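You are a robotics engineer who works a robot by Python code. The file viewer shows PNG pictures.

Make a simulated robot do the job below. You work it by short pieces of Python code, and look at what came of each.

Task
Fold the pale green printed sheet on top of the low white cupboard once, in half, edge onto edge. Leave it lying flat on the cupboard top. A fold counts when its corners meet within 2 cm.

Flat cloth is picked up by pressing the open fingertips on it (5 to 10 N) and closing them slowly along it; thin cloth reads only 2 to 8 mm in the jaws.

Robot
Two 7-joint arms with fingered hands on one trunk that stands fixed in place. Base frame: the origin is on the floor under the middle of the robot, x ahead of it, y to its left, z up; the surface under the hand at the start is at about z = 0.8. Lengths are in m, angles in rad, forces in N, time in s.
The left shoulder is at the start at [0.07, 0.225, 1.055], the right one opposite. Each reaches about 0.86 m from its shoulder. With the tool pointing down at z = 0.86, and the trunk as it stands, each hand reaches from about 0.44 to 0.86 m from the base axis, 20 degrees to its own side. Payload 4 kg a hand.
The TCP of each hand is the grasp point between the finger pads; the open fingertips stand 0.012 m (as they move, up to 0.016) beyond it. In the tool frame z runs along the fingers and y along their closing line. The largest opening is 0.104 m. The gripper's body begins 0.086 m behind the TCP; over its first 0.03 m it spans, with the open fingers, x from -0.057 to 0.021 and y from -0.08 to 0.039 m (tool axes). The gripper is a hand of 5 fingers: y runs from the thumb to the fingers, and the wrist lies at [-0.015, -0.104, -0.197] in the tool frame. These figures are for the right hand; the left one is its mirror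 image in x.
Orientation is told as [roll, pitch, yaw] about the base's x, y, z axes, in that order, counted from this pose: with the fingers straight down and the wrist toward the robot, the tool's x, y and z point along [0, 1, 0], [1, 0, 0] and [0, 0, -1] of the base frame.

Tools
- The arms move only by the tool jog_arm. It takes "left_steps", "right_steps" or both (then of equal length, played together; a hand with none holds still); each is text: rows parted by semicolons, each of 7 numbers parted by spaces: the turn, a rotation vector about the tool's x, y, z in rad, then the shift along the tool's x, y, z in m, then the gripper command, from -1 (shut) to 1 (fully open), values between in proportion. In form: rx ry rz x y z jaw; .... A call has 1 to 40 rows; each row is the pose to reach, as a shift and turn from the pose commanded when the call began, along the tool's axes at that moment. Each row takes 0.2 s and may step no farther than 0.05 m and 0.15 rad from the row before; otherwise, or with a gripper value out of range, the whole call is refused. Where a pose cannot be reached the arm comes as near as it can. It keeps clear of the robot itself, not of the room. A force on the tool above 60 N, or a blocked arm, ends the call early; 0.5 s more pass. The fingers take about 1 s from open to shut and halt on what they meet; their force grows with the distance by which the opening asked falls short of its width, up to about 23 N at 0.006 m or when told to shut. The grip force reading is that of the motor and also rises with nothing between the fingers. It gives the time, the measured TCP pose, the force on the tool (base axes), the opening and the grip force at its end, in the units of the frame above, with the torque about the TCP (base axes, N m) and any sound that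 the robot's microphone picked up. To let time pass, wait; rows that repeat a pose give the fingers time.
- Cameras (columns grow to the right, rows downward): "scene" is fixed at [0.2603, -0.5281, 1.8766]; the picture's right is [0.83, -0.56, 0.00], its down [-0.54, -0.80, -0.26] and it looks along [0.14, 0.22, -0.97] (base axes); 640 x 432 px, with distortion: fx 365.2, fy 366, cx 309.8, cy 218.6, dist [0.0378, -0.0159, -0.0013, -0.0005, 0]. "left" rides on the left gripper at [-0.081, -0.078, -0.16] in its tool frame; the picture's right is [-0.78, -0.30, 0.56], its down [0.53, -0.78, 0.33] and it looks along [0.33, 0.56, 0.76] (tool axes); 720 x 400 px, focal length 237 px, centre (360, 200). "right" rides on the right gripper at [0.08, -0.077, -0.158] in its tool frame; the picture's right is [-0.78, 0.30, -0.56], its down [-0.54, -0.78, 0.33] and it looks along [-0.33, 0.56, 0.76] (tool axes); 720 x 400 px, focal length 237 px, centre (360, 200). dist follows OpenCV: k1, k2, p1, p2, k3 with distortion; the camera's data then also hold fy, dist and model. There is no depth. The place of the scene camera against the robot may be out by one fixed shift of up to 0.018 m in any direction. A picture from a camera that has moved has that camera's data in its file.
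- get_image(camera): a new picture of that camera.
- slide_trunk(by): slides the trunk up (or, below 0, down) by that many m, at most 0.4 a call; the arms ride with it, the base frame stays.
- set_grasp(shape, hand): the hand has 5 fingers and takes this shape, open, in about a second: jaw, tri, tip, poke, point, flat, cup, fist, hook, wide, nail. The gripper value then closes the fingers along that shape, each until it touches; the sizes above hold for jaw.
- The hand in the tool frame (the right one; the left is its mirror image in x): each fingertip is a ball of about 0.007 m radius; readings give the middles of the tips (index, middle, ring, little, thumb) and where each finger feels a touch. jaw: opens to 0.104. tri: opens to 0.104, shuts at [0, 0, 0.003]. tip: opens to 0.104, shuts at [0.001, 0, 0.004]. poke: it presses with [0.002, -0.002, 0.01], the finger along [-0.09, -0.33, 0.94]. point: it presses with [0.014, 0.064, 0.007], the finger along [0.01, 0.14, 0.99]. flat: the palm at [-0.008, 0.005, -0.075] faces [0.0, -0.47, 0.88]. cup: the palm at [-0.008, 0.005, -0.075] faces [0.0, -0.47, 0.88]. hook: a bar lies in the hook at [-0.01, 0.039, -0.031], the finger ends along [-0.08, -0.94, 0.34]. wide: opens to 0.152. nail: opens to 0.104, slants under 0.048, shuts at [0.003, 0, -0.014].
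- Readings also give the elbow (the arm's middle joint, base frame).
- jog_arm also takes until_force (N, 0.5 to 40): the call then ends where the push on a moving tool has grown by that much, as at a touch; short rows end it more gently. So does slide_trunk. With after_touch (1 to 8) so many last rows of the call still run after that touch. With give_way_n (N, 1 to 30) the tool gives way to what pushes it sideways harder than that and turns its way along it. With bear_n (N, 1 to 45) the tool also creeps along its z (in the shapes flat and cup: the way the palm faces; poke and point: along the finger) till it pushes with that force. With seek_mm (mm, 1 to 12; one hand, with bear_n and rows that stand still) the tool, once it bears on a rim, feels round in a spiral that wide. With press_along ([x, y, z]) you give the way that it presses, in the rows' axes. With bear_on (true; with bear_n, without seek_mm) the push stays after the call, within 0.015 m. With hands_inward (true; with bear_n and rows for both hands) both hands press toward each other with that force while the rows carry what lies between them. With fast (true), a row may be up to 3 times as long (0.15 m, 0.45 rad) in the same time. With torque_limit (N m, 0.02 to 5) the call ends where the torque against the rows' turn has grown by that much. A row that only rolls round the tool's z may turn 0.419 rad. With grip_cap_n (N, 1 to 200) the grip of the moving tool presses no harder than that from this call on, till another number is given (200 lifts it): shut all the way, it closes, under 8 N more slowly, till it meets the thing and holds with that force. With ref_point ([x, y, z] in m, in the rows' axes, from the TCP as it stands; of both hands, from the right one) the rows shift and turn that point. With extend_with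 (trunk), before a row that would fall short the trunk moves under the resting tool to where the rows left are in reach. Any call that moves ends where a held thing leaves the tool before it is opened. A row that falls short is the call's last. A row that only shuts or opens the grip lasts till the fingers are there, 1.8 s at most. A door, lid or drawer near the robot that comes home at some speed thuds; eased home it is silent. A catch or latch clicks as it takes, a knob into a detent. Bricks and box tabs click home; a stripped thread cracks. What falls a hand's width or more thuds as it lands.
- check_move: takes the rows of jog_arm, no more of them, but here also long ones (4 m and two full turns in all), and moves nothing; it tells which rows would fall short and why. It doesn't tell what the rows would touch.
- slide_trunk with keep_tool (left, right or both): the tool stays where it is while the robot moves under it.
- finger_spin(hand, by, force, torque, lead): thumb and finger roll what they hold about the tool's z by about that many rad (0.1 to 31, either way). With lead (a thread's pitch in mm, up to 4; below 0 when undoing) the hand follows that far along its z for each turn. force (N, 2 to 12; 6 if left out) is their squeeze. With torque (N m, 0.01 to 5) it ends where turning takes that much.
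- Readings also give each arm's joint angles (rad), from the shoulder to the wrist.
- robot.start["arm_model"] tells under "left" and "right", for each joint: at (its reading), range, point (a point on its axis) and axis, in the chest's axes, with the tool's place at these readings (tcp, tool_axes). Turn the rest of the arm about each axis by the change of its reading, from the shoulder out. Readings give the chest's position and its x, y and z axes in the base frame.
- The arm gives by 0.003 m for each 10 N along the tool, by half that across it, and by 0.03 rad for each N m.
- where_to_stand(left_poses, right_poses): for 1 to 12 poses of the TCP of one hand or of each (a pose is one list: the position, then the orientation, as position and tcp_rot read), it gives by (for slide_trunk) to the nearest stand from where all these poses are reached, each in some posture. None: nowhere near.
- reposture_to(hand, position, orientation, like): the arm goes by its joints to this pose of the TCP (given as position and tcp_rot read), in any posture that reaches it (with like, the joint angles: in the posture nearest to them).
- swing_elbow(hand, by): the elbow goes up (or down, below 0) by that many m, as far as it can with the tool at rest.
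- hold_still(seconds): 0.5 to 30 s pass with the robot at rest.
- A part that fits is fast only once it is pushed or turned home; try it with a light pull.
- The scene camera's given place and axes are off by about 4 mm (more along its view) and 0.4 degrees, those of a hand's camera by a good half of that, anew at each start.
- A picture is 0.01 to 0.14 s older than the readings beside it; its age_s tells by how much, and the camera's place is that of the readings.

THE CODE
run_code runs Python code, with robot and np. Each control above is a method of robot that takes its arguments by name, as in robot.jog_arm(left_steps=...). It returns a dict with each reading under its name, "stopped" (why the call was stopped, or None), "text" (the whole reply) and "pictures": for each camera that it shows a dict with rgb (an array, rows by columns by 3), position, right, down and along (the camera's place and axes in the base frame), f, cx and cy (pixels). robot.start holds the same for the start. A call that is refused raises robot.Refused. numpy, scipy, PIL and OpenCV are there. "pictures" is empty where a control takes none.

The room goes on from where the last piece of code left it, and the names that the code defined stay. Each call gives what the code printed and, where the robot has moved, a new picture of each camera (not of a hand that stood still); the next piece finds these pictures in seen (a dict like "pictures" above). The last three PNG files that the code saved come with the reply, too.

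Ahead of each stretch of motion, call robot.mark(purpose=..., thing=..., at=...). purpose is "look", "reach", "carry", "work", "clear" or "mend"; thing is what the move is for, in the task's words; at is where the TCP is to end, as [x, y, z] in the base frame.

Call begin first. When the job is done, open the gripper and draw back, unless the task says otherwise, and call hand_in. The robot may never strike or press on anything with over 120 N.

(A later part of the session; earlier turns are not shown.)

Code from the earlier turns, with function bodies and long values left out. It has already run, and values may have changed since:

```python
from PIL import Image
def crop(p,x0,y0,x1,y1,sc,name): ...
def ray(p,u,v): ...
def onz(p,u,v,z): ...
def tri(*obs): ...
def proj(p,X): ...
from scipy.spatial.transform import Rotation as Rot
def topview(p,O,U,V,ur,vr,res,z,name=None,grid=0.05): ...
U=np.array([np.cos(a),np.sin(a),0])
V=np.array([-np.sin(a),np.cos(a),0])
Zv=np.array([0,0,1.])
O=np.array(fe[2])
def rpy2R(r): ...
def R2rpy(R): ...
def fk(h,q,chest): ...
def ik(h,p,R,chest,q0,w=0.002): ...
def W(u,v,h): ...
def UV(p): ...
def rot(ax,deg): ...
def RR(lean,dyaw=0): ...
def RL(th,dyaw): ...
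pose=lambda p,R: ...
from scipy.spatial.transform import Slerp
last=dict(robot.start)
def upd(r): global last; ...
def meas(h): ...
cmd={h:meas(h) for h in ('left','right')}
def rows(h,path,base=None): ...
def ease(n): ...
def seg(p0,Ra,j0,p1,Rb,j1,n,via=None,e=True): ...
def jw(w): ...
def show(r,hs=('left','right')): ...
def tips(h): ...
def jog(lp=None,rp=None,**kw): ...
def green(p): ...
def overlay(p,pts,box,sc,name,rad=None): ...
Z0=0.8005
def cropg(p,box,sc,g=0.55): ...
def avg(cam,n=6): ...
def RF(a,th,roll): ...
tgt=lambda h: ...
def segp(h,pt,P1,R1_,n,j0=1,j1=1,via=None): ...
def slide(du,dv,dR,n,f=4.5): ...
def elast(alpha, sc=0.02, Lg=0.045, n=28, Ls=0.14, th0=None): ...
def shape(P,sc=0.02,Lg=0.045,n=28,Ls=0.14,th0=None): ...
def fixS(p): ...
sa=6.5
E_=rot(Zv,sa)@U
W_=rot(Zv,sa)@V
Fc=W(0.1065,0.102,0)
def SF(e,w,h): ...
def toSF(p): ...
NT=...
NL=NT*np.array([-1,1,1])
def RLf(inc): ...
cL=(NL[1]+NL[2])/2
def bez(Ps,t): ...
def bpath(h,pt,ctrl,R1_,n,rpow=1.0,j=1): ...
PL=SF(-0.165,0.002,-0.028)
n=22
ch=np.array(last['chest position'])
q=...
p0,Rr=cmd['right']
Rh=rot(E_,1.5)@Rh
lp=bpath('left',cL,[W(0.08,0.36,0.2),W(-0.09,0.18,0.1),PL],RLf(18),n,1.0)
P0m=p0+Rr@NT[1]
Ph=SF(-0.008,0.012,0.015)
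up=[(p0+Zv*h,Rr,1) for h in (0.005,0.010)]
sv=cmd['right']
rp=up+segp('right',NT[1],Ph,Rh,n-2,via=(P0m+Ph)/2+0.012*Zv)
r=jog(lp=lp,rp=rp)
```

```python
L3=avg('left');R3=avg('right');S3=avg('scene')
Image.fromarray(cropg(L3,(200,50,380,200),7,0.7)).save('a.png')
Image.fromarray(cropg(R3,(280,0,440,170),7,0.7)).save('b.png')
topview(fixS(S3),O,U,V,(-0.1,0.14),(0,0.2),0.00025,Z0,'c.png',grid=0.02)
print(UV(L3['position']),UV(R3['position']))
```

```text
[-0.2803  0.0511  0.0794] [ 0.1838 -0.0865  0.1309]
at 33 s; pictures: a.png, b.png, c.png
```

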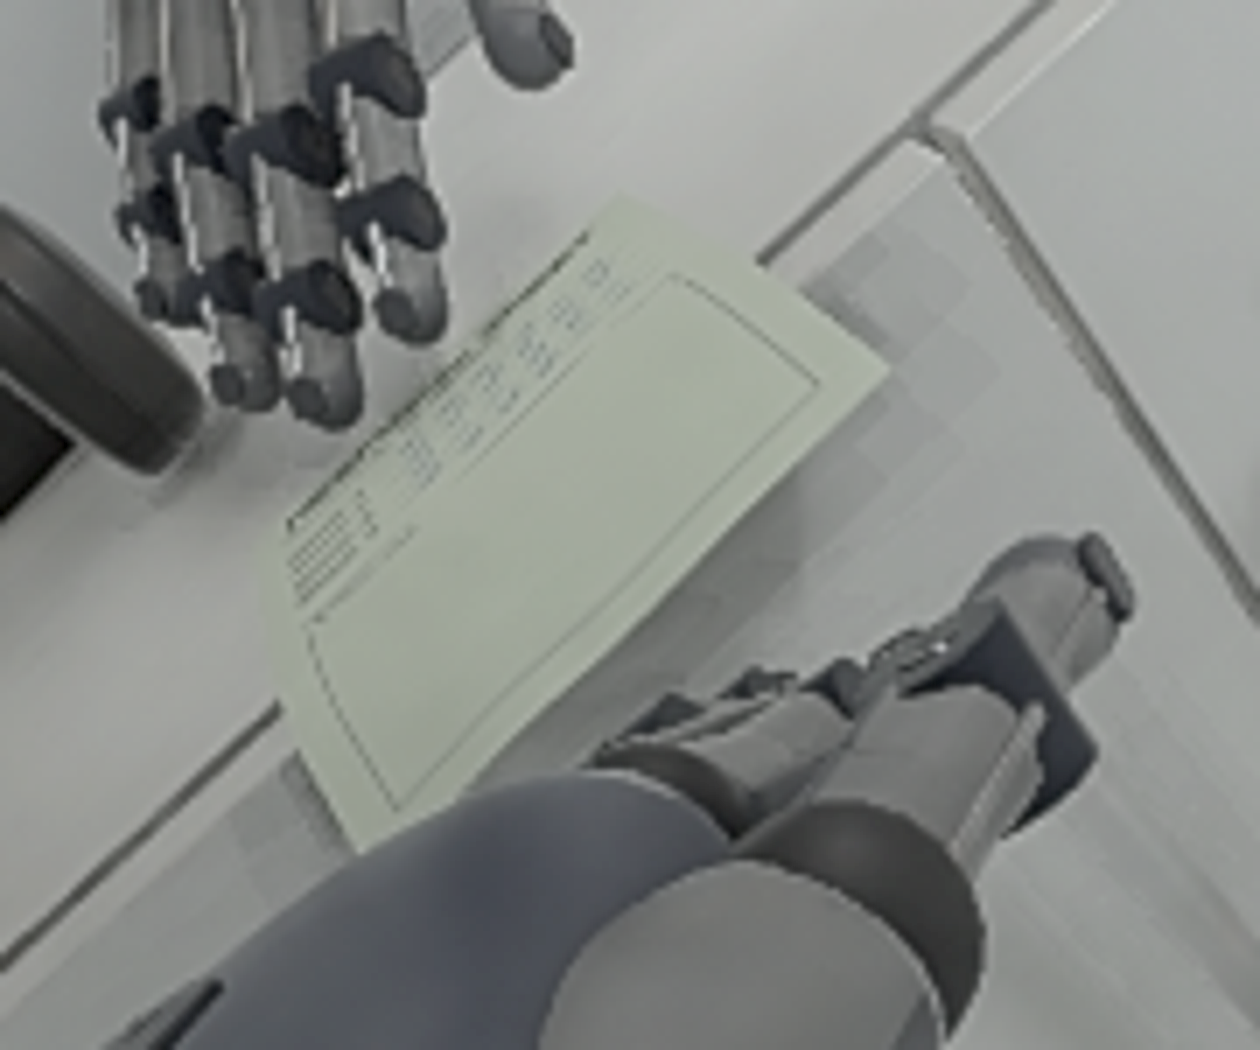

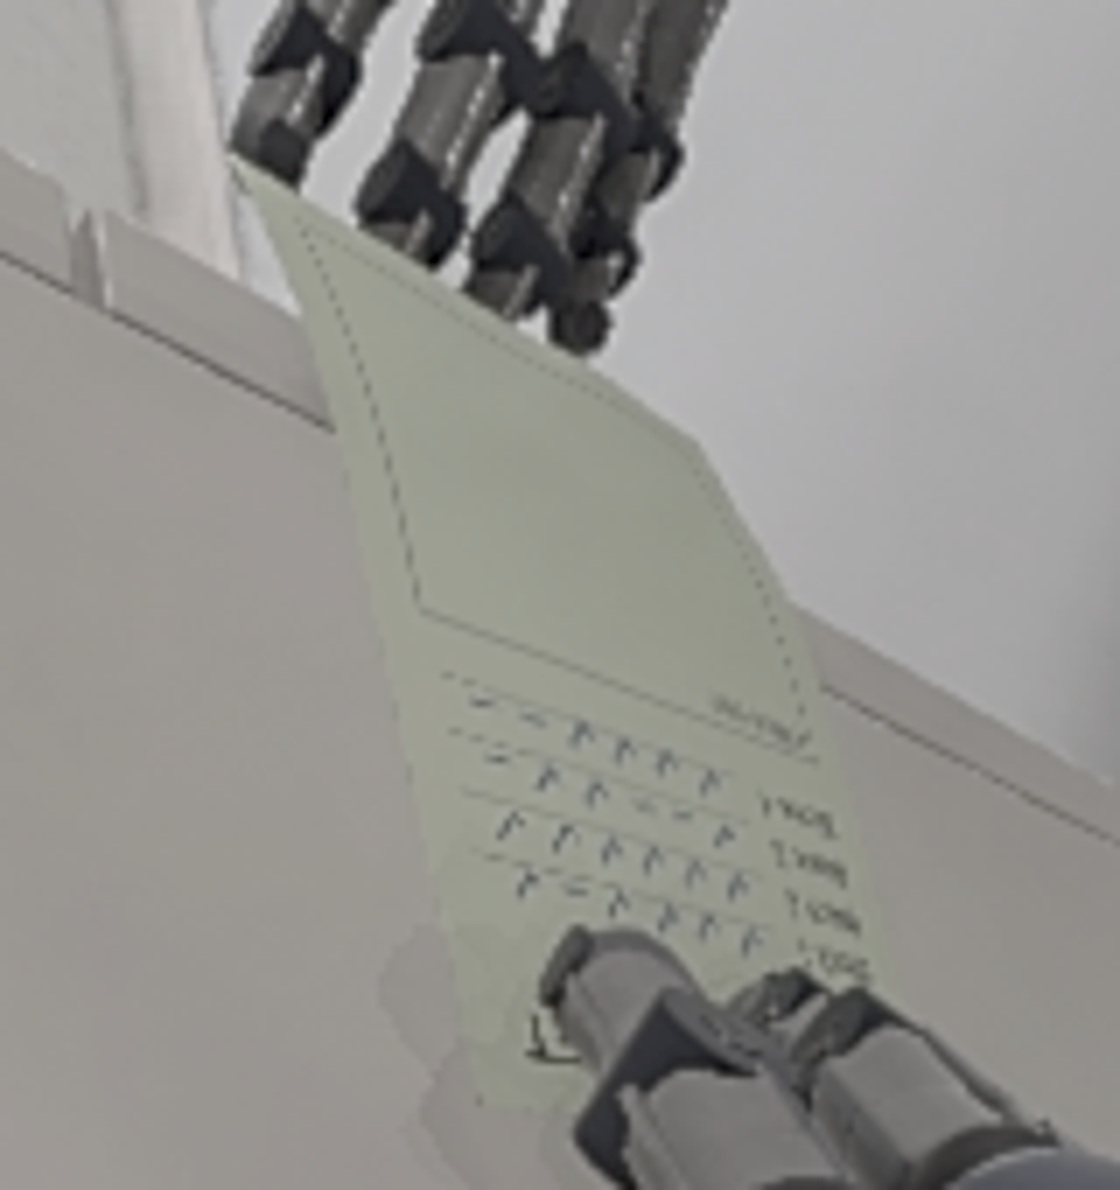

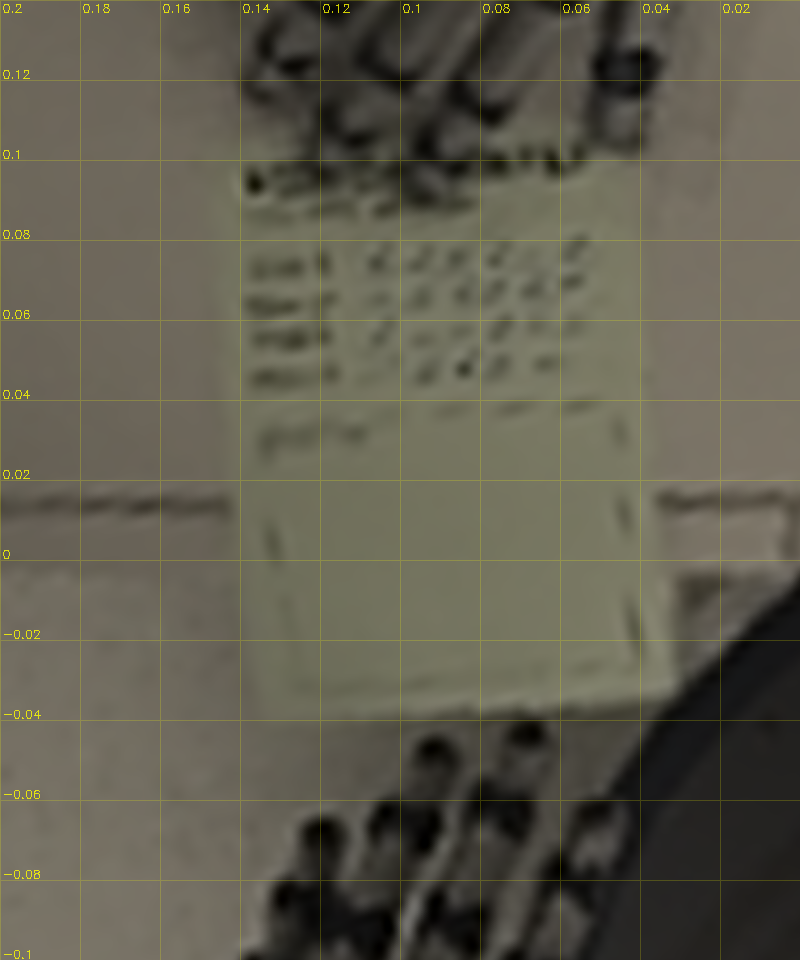

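```python
Lp_=lambda x,y:(L3,200+x/7-0.5,50+y/7-0.5)
Rp_=lambda x,y:(R3,280+x/7-0.5,0+y/7-0.5)
for nm,a_,b_ in [('near right',(892,370),(228,157)),('box near right',(820,382),(298,218)),('box near left',(398,810),(688,452)),('box far right',(672,274),(420,607)),('box far left',(308,625),(818,758)),('far right',(622,195),(482,1108)),('door corner',(945,157),(105,208)),('near left',(365,868),(697,442))]:
    X,e=tri(Lp_(*a_),Rp_(*b_));print(nm,UV(X),e,'R on top',UV(onz(*Rp_(*b_),Z0)),'L on top',UV(onz(*Lp_(*a_),Z0)))
overlay(L3,tips('right'),(200,20,330,150),8,'a.png',0.007)
overlay(R3,tips('left'),(290,0,400,70),9,'b.png',0.007)
```

```text
near right [-0.0338  0.032  -0.0124] [0.0005, 0.0005] R on top [-0.0152  0.0223  0.    ] L on top [-0.0675  0.0342  0.    ]
box near right [-0.0263  0.0406 -0.0094] [0.0002, 0.0002] R on top [-0.0123  0.0323  0.    ] L on top [-0.0536  0.0416  0.    ]
box near left [-0.0349  0.1287 -0.0123] [0.0015, 0.0015] R on top [-0.0146  0.1078  0.    ] L on top [-0.065   0.1199  0.    ]
box far right [ 0.0385  0.0455 -0.0021] [0.0006, 0.0006] R on top [0.041  0.0426 0.    ] L on top [0.0318 0.046  0.    ]
box far left [ 0.0305  0.133  -0.0024] [0.0015, 0.0015] R on top [0.0346 0.1263 0.    ] L on top [0.0262 0.1326 0.    ]
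far right [ 0.1081  0.042  -0.0024] [0.0003, 0.0003] R on top [0.1096 0.0393 0.    ] L on top [0.0975 0.0425 0.    ]
door corner [-0.0017  0.0044 -0.005 ] [0.002, 0.002] R on top [0.0049 0.0032 0.    ] L on top [-0.0205  0.0057  0.    ]
near left [-0.0419  0.1359 -0.0136] [0.0025, 0.0025] R on top [-0.018   0.1109  0.    ] L on top [-0.0721  0.1265  0.    ]
at 33 s; pictures: a.png, b.png
```

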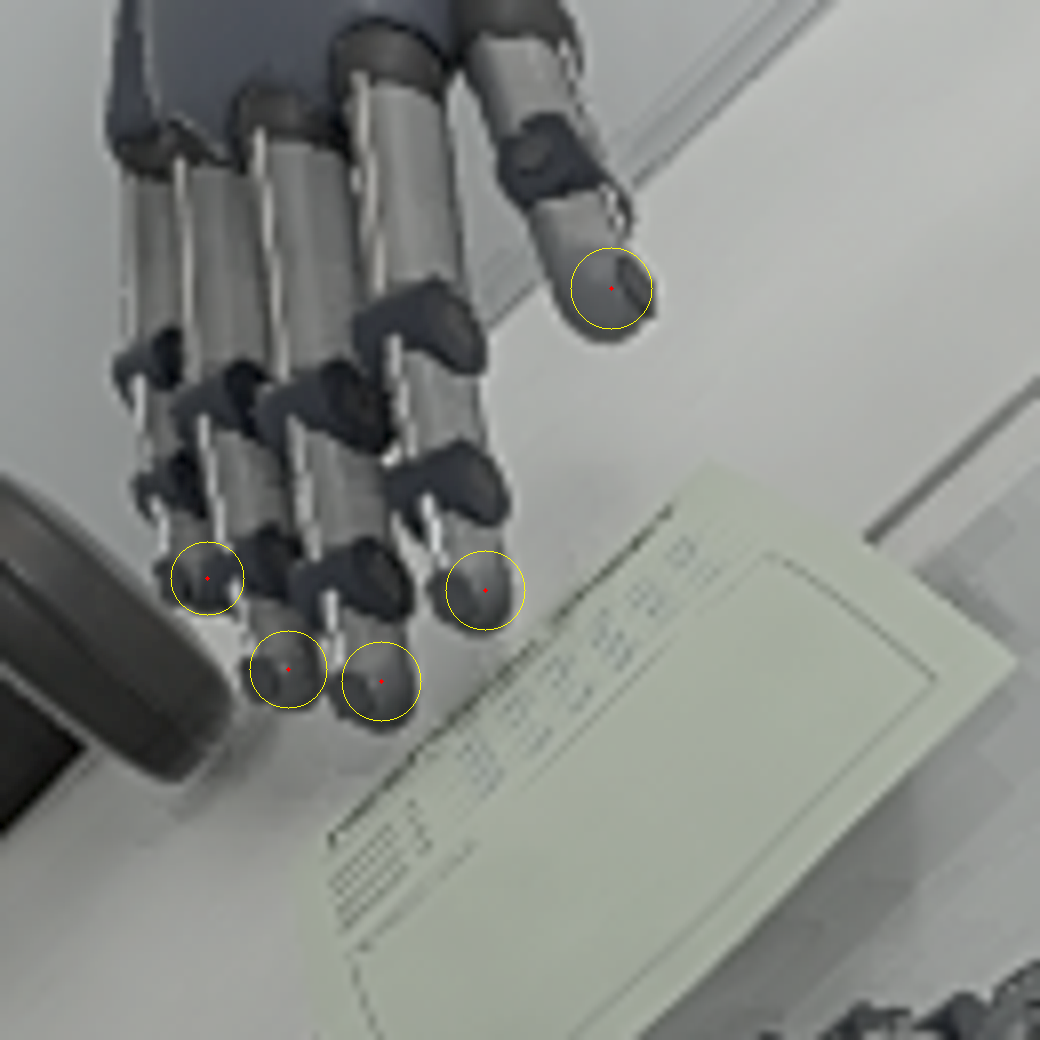

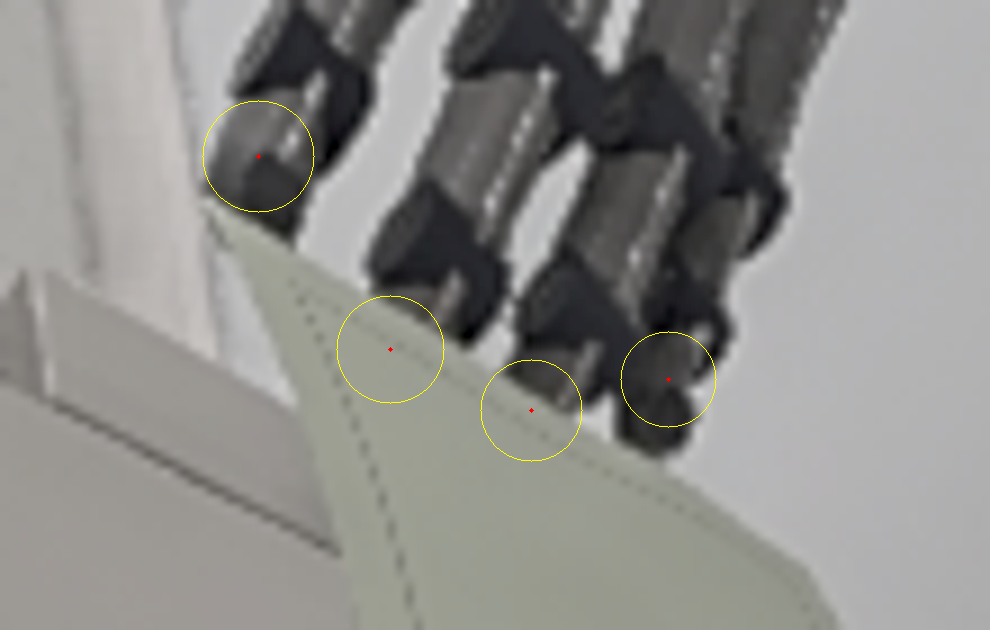

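```python
sa=4.5
E_=rot(Zv,sa)@U;W_=rot(Zv,sa)@V;Fc=W(0.104,0.094,0)
cmd['right']=meas('right');p0,Rr=cmd['right']
tR=SF(-0.008,0.013,0.0075)-Rr@NT[1]
robot.mark(purpose='work',thing='pale green printed sheet',at=[float(x) for x in tR])
path=seg(p0,Rr,1,tR,Rr,1,2)+[(tR,Rr,1)]*5
r=jog(rp=path,bear_n=5,bear_on=True,press_along=[float(x) for x in Rr.T@(-Zv)]);show(r,['right']);print(r.get('right_touch'));print(np.array([toSF(t) for t in tips('right')]))
from scipy.interpolate import PchipInterpolator
def lpath(way,n,pt=None):
    # way: rows (e,w,h,incline); first row = present
    pt=cL if pt is None else pt
    way=np.array(way,float);d=np.r_[0,np.cumsum(np.linalg.norm(np.diff(way[:,:3],axis=0),axis=1)+1e-4*np.abs(np.diff(way[:,3]))+1e-6)];d/=d[-1]
    f=PchipInterpolator(d,way);out=[]
    for s_ in ease(n):
        e,w,h,inc=f(min(s_,1));R=RLf(inc);out.append((SF(e,w,h)-R@pt,R,1))
    return out
cur=toSF(cmd['left'][0]+cmd['left'][1]@cL);print(cur)
way=[(*cur,18),(-0.135,0.003,-0.029,18),(-0.123,0.002,-0.025,18),(-0.1215,0.001,-0.01,18),(-0.119,0,0.0118,18),(-0.110,0,0.033,20),(-0.096,0,0.049,25)]
lp=lpath(way,16)
print(robot.check_move(left_steps=rows('left',lp))['text'])
if r['right_contact_force'][2]>3:
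    robot.mark(purpose='work',thing='pale green printed sheet',at=[float(x) for x in lp[-1][0]])
    r=jog(lp=lp);show(r);print(np.array([toSF(t) for t in tips('left')]))
    L4=avg('left',4);R4=avg('right',4)
    Image.fromarray(cropg(L4,(200,50,440,250),5,0.7)).save('a.png')
    Image.fromarray(cropg(R4,(280,0,500,180),5.5,0.7)).save('b.png')
```

```text
stopped None t 34.5
right uvh [ 0.1774  0.0407 -0.0203] rpy [-0.16, -0.028, 1.733] F [-0.4, 0.3, 4.8] w 0.0961 elbow [ 0.0521 -0.2631  0.1505] q [0.093, 0.693, -0.044, 1.651, 1.386, -1.59, -1.646]
None
[[-0.015  -0.009   0.0048]
 [-0.0073  0.0151  0.0053]
 [ 0.0127  0.0258  0.0117]
 [ 0.0426  0.0263  0.0259]
 [-0.0039 -0.0601  0.0198]]
[-0.1618  0.004  -0.028 ]
every row is in reach
left fingertips at the last pose, as now bent (base frame): [[0.3, -0.163, 0.851], [0.325, -0.164, 0.848], [0.341, -0.145, 0.849], [0.349, -0.114, 0.854], [0.259, -0.142, 0.879]]
stopped None t 38.0
left uvh [-0.0975  0.0894  0.0233] rpy [-0.146, -0.078, -1.064] F [0.6, -0.2, 1.2] w 0.0 elbow [-0.3897  0.4072  0.1809] q [0.768, 0.457, -1.613, 2.236, 0.374, -1.058, 0.798]
right uvh [ 0.1786  0.0415 -0.0191] rpy [-0.163, -0.034, 1.732] F [-0.3, 0.4, 5.3] w 0.0001 elbow [ 0.0491 -0.2661  0.1517] q [0.093, 0.693, -0.04, 1.651, 1.391, -1.59, -1.648]
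[[-0.1192 -0.0269  0.0511]
 [-0.099  -0.0115  0.0485]
 [-0.0993  0.0124  0.0499]
 [-0.1134  0.0411  0.0552]
 [-0.1633 -0.0389  0.0804]]
at 38 s; pictures: scene, right, left, a.png, b.png
```

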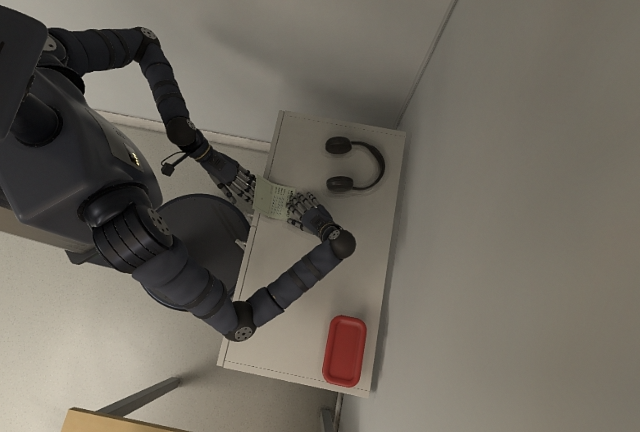

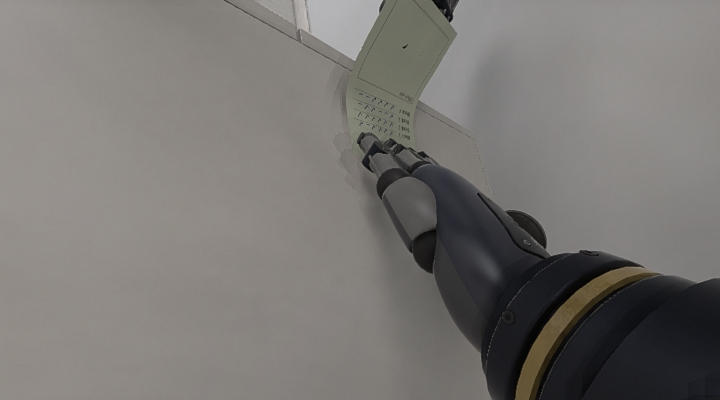

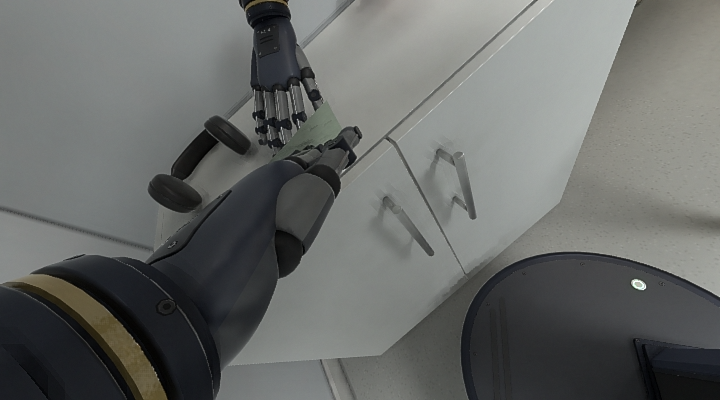

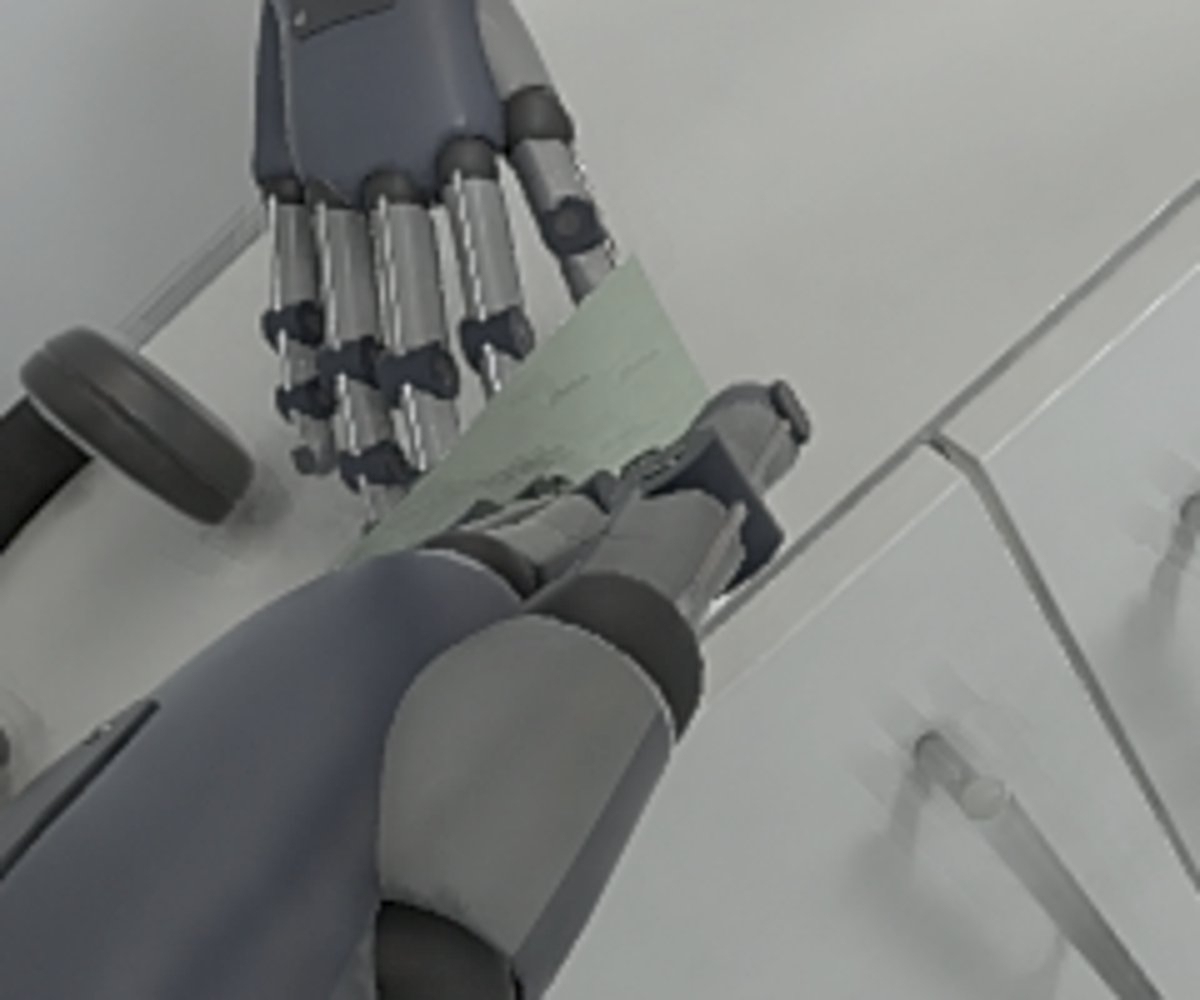

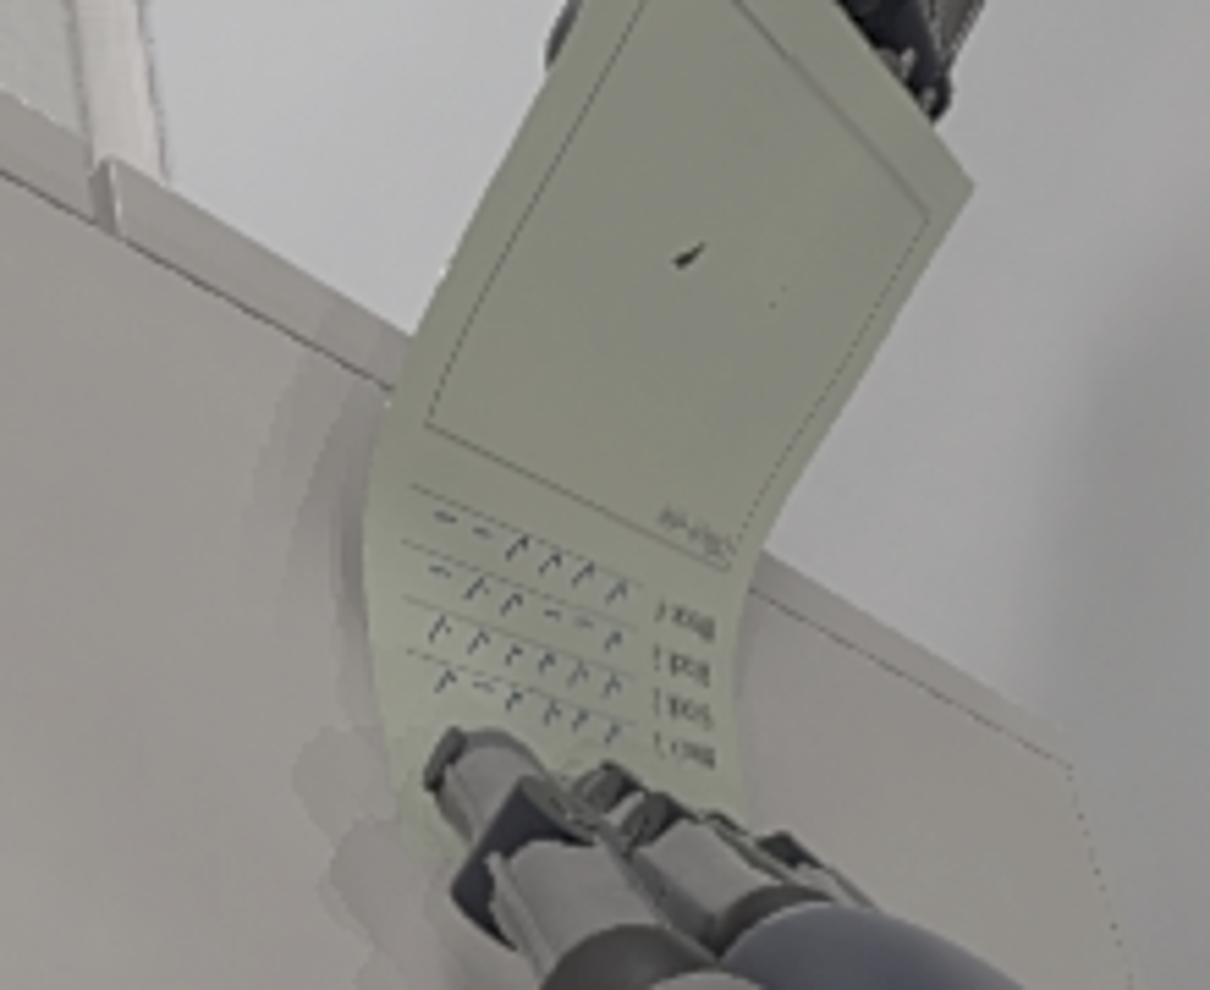

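```python
way=[(-0.096,0,0.049,25),(-0.080,0,0.057,29),(-0.063,0,0.060,33),(-0.049,0,0.057,37),(-0.040,0,0.050,40)]
lp=lpath(way,10)
ck=robot.check_move(left_steps=rows('left',lp))['text'];print(ck)
if ck.startswith('every'):
    robot.mark(purpose='work',thing='pale green printed sheet',at=[float(x) for x in lp[-1][0]])
    r=jog(lp=lp);show(r);print(np.array([toSF(t) for t in tips('left')]))
    L4=avg('left',4);R4=avg('right',4);S4=avg('scene',4)
    Image.fromarray(cropg(L4,(200,50,440,250),5,0.7)).save('a.png')
    Image.fromarray(cropg(R4,(300,0,520,200),5.5,0.7)).save('b.png')
    topview(fixS(S4),O,U,V,(-0.06,0.14),(0,0.2),0.00025,Z0,'c.png',grid=0.02)
```

```text
every row is in reach
left fingertips at the last pose, as now bent (base frame): [[0.343, -0.201, 0.857], [0.367, -0.201, 0.849], [0.383, -0.182, 0.85], [0.392, -0.152, 0.858], [0.309, -0.185, 0.896]]
stopped None t 40.6
left uvh [-0.044   0.0945  0.0503] rpy [-0.234, 0.167, -1.064] F [-0.3, 0.7, -0.3] w 0.0 elbow [-0.3015  0.3998  0.22  ] q [0.976, 0.246, -1.513, 1.99, 0.873, -1.203, 0.733]
right uvh [ 0.1775  0.0414 -0.0181] rpy [-0.163, -0.034, 1.734] F [1.2, -0.1, 5.7] w 0.0001 elbow [ 0.0513 -0.2686  0.1518] q [0.093, 0.693, -0.042, 1.653, 1.393, -1.592, -1.646]
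[[-0.0609 -0.0258  0.056 ]
 [-0.0421 -0.0103  0.0483]
 [-0.0421  0.0136  0.0497]
 [-0.0544  0.0423  0.0586]
 [-0.0959 -0.0379  0.0956]]
at 41 s; pictures: scene, left, a.png, b.png, c.png
```

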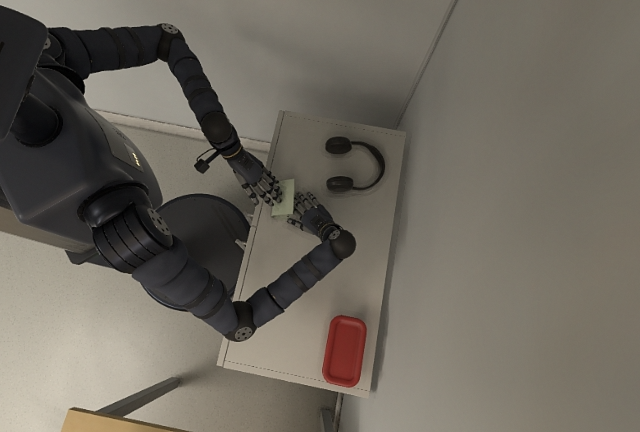

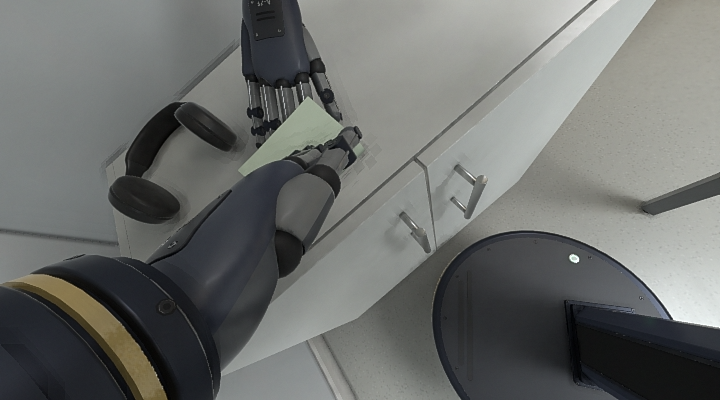

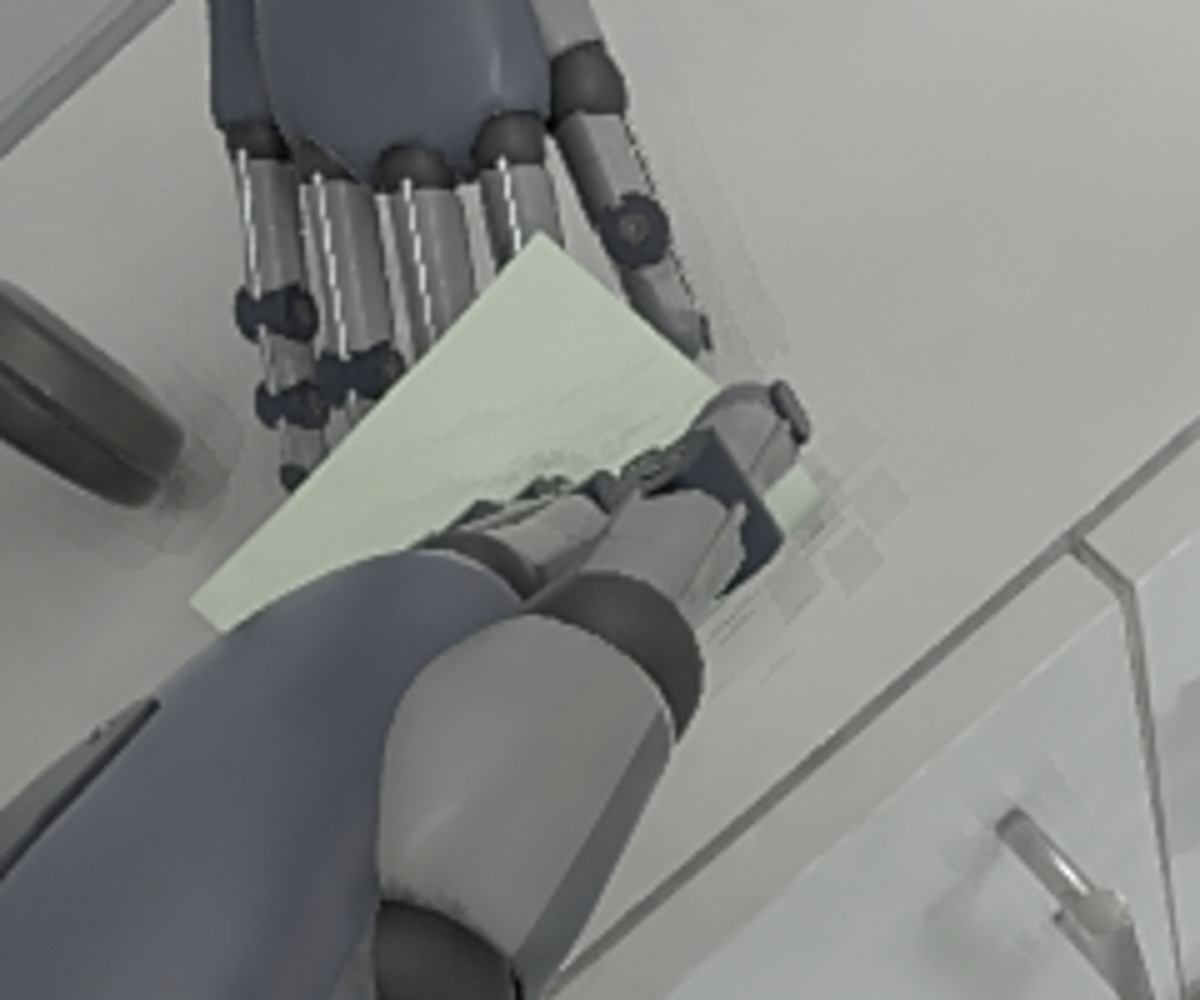

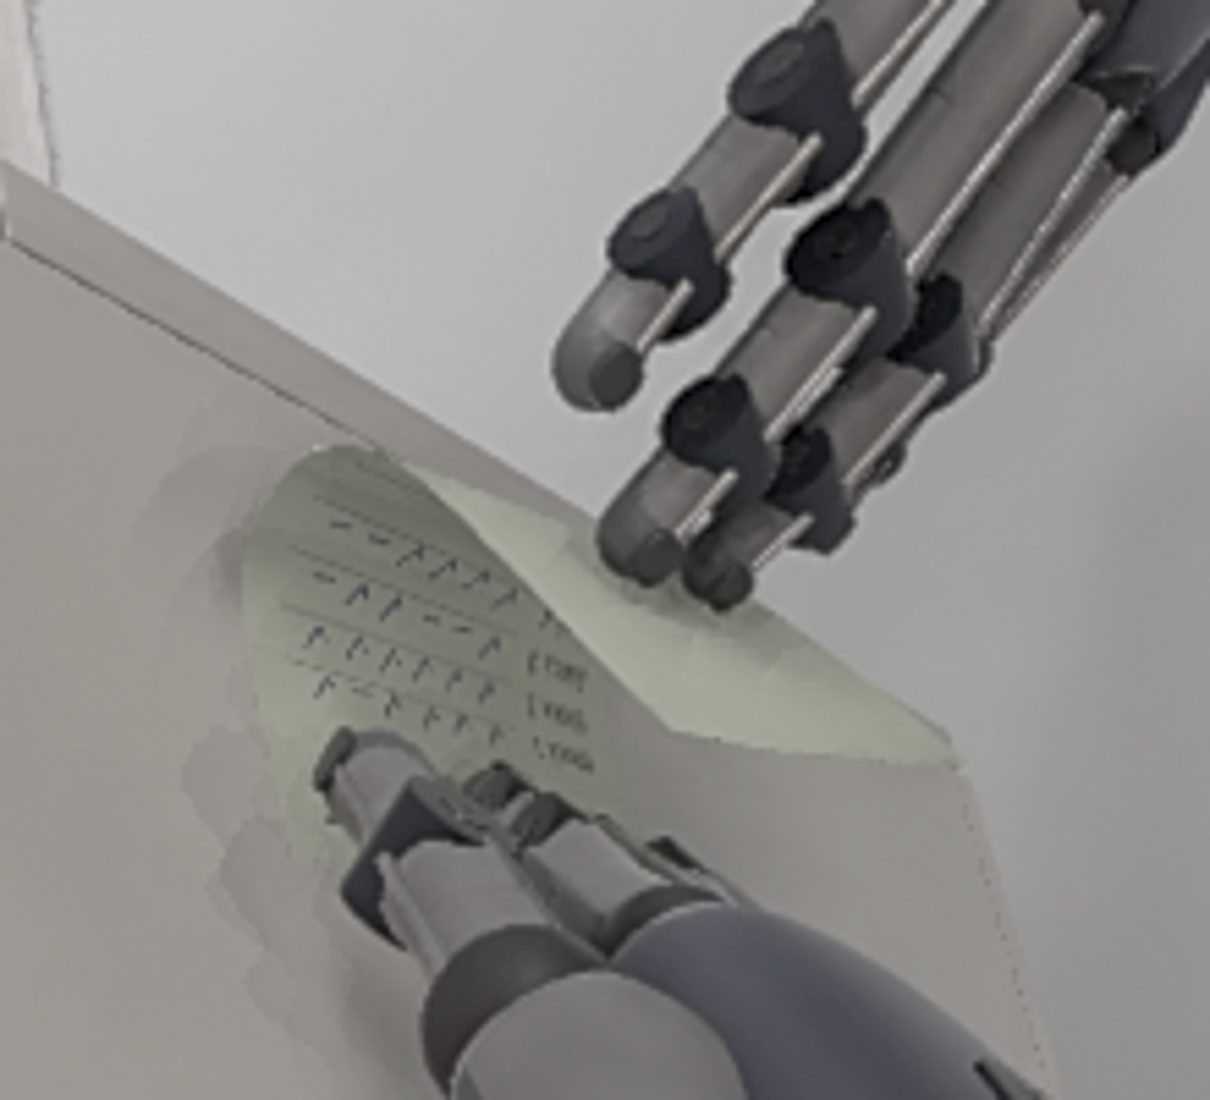

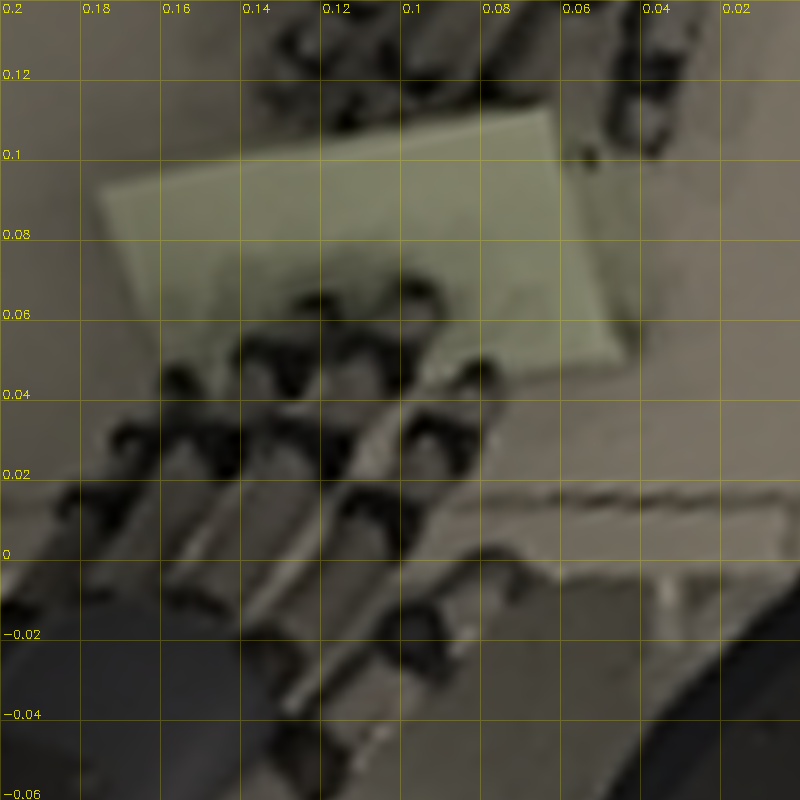

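```python
def sc_obs(S_,u,v): q=proj(fixS(S_),W(u,v,0))[0];return (fixS(S_),q[0],q[1])
Lp_=lambda x,y:(L4,200+x/5-0.5,50+y/5-0.5)
Rp_=lambda x,y:(R4,300+x/5.5-0.5,0+y/5.5-0.5)
for nm,a_,b_,c_ in [('top right',(540,232),(668,730),(0.113,0.063)),('top left',(190,603),(962,768),(0.093,0.176))]:
    X,e=tri(Lp_(*a_),Rp_(*b_));print(nm,toSF(X),e)
    X,e=tri(Lp_(*a_),sc_obs(S4,*c_));print(nm,'LS',toSF(X),e)
    X,e=tri(Lp_(*a_),Rp_(*b_),sc_obs(S4,*c_));print(nm,'all',toSF(X),e)
print('low far right',toSF(onz(R4,300+305/5.5-.5,865/5.5-.5,Z0-0.002)), 'earlier', toSF(W(0.1081,0.042,0)))
print('door corner',UV(onz(R4,300+5/5.5-.5,158/5.5-.5,Z0-0.005)))
topview(R4,Fc*np.array([1,1,0]),E_,W_,(-0.1,0.04),(-0.1,0.1),0.0002,Z0-0.002,'c.png',grid=0.02)
overlay(R4,tips('left'),(380,30,480,130),9,'b.png',0.007)
```

```text
top right [ 0.0089 -0.0505  0.0585] [0.0012, 0.0012]
top right LS [ 0.0111 -0.0489  0.0586] [0.0012, 0.0012]
top right all [ 0.0099 -0.0494  0.0583] [0.0008, 0.0023, 0.0023]
top left [-0.0008  0.056   0.0607] [0.0025, 0.0025]
top left LS [0.0014 0.0579 0.0622] [0.0008, 0.0008]
top left all [0.0001 0.0576 0.0604] [0.0021, 0.0035, 0.0021]
low far right [ 0.0003 -0.0525 -0.002 ] earlier [ 0.     -0.0522  0.    ]
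door corner [-0.0018  0.0077 -0.005 ]
at 41 s; pictures: c.png, b.png
```

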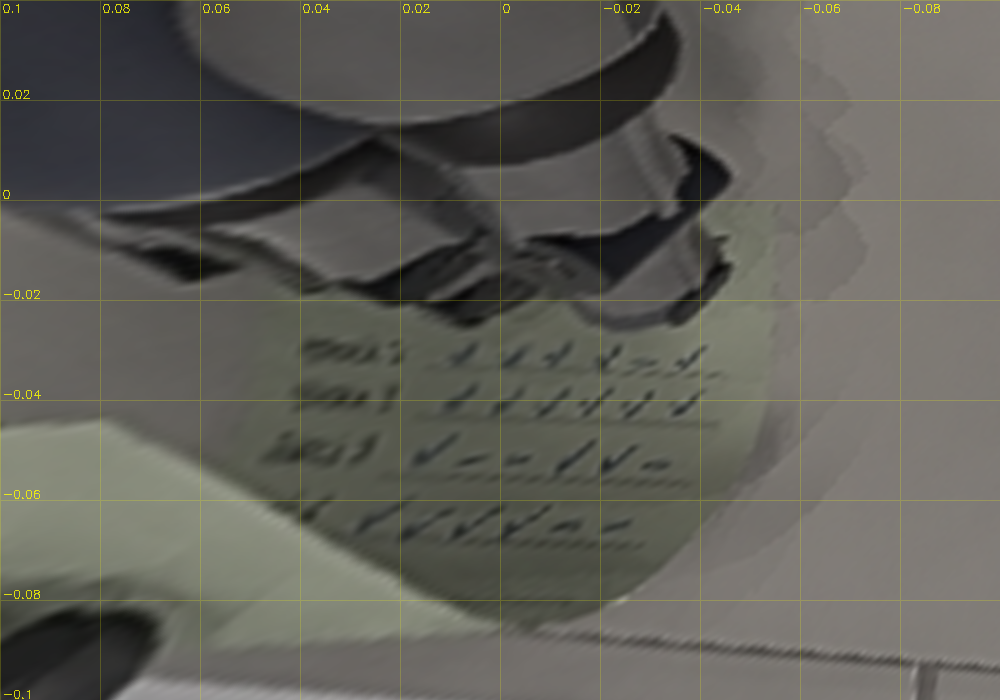

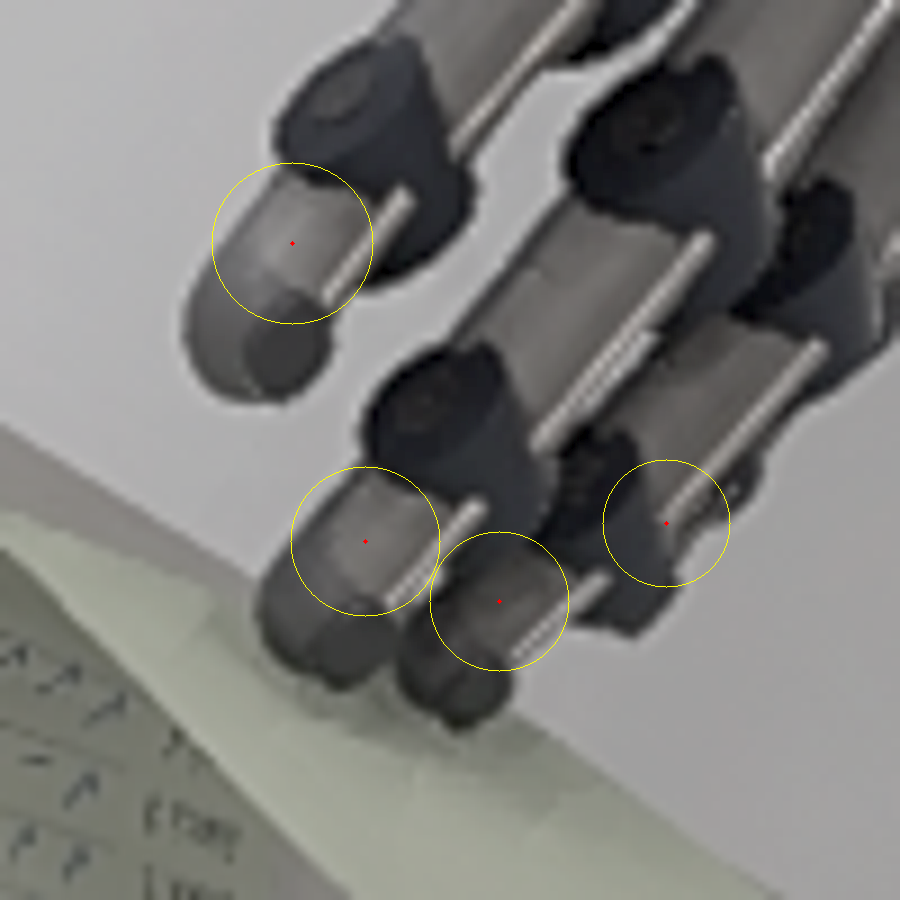

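```python
def Lmove(de,dw,dh,dyaw=0,dinc=0,n=4,base=None):
    p0,Ra=cmd['left'];P=p0+Ra@cL
    return segp('left',cL,P+de*E_+dw*W_+dh*Zv,rot(Zv,dyaw)@rot(W_,dinc)@Ra,n)
lp=Lmove(-0.005,-0.005,-0.009,-5,0,4)
robot.mark(purpose='work',thing='pale green printed sheet',at=[float(x) for x in lp[-1][0]])
r=jog(lp=lp);show(r);print(np.array([toSF(t) for t in tips('left')]))
def look3():
    global L4,R4,S4
    L4=avg('left',4);R4=avg('right',4);S4=avg('scene',6)
    Image.fromarray(cropg(L4,(200,50,440,250),5,0.7)).save('a.png')
    Image.fromarray(cropg(R4,(300,0,520,200),5.5,0.7)).save('b.png')
    topview(fixS(S4),O,U,V,(-0.06,0.14),(0,0.2),0.00025,Z0,'c.png',grid=0.02)
look3()
```

```text
stopped None t 41.9
left uvh [-0.0493  0.0997  0.04  ] rpy [-0.238, 0.161, -1.155] F [-0.6, -0.1, 0.2] w 0.0 elbow [-0.3086  0.4064  0.2222] q [0.979, 0.265, -1.529, 1.969, 0.93, -1.15, 0.609]
right uvh [ 0.1774  0.0414 -0.018 ] rpy [-0.161, -0.031, 1.735] F [0.2, 0.9, 4.3] w 0.0001 elbow [ 0.052  -0.2675  0.1515] q [0.094, 0.695, -0.044, 1.655, 1.391, -1.592, -1.646]
[[-0.0696 -0.0278  0.0463]
 [-0.0494 -0.0142  0.0386]
 [-0.0473  0.0096  0.0399]
 [-0.057   0.0394  0.0485]
 [-0.1057 -0.0365  0.0858]]
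at 42 s; pictures: scene, left, a.png, b.png, c.png
```

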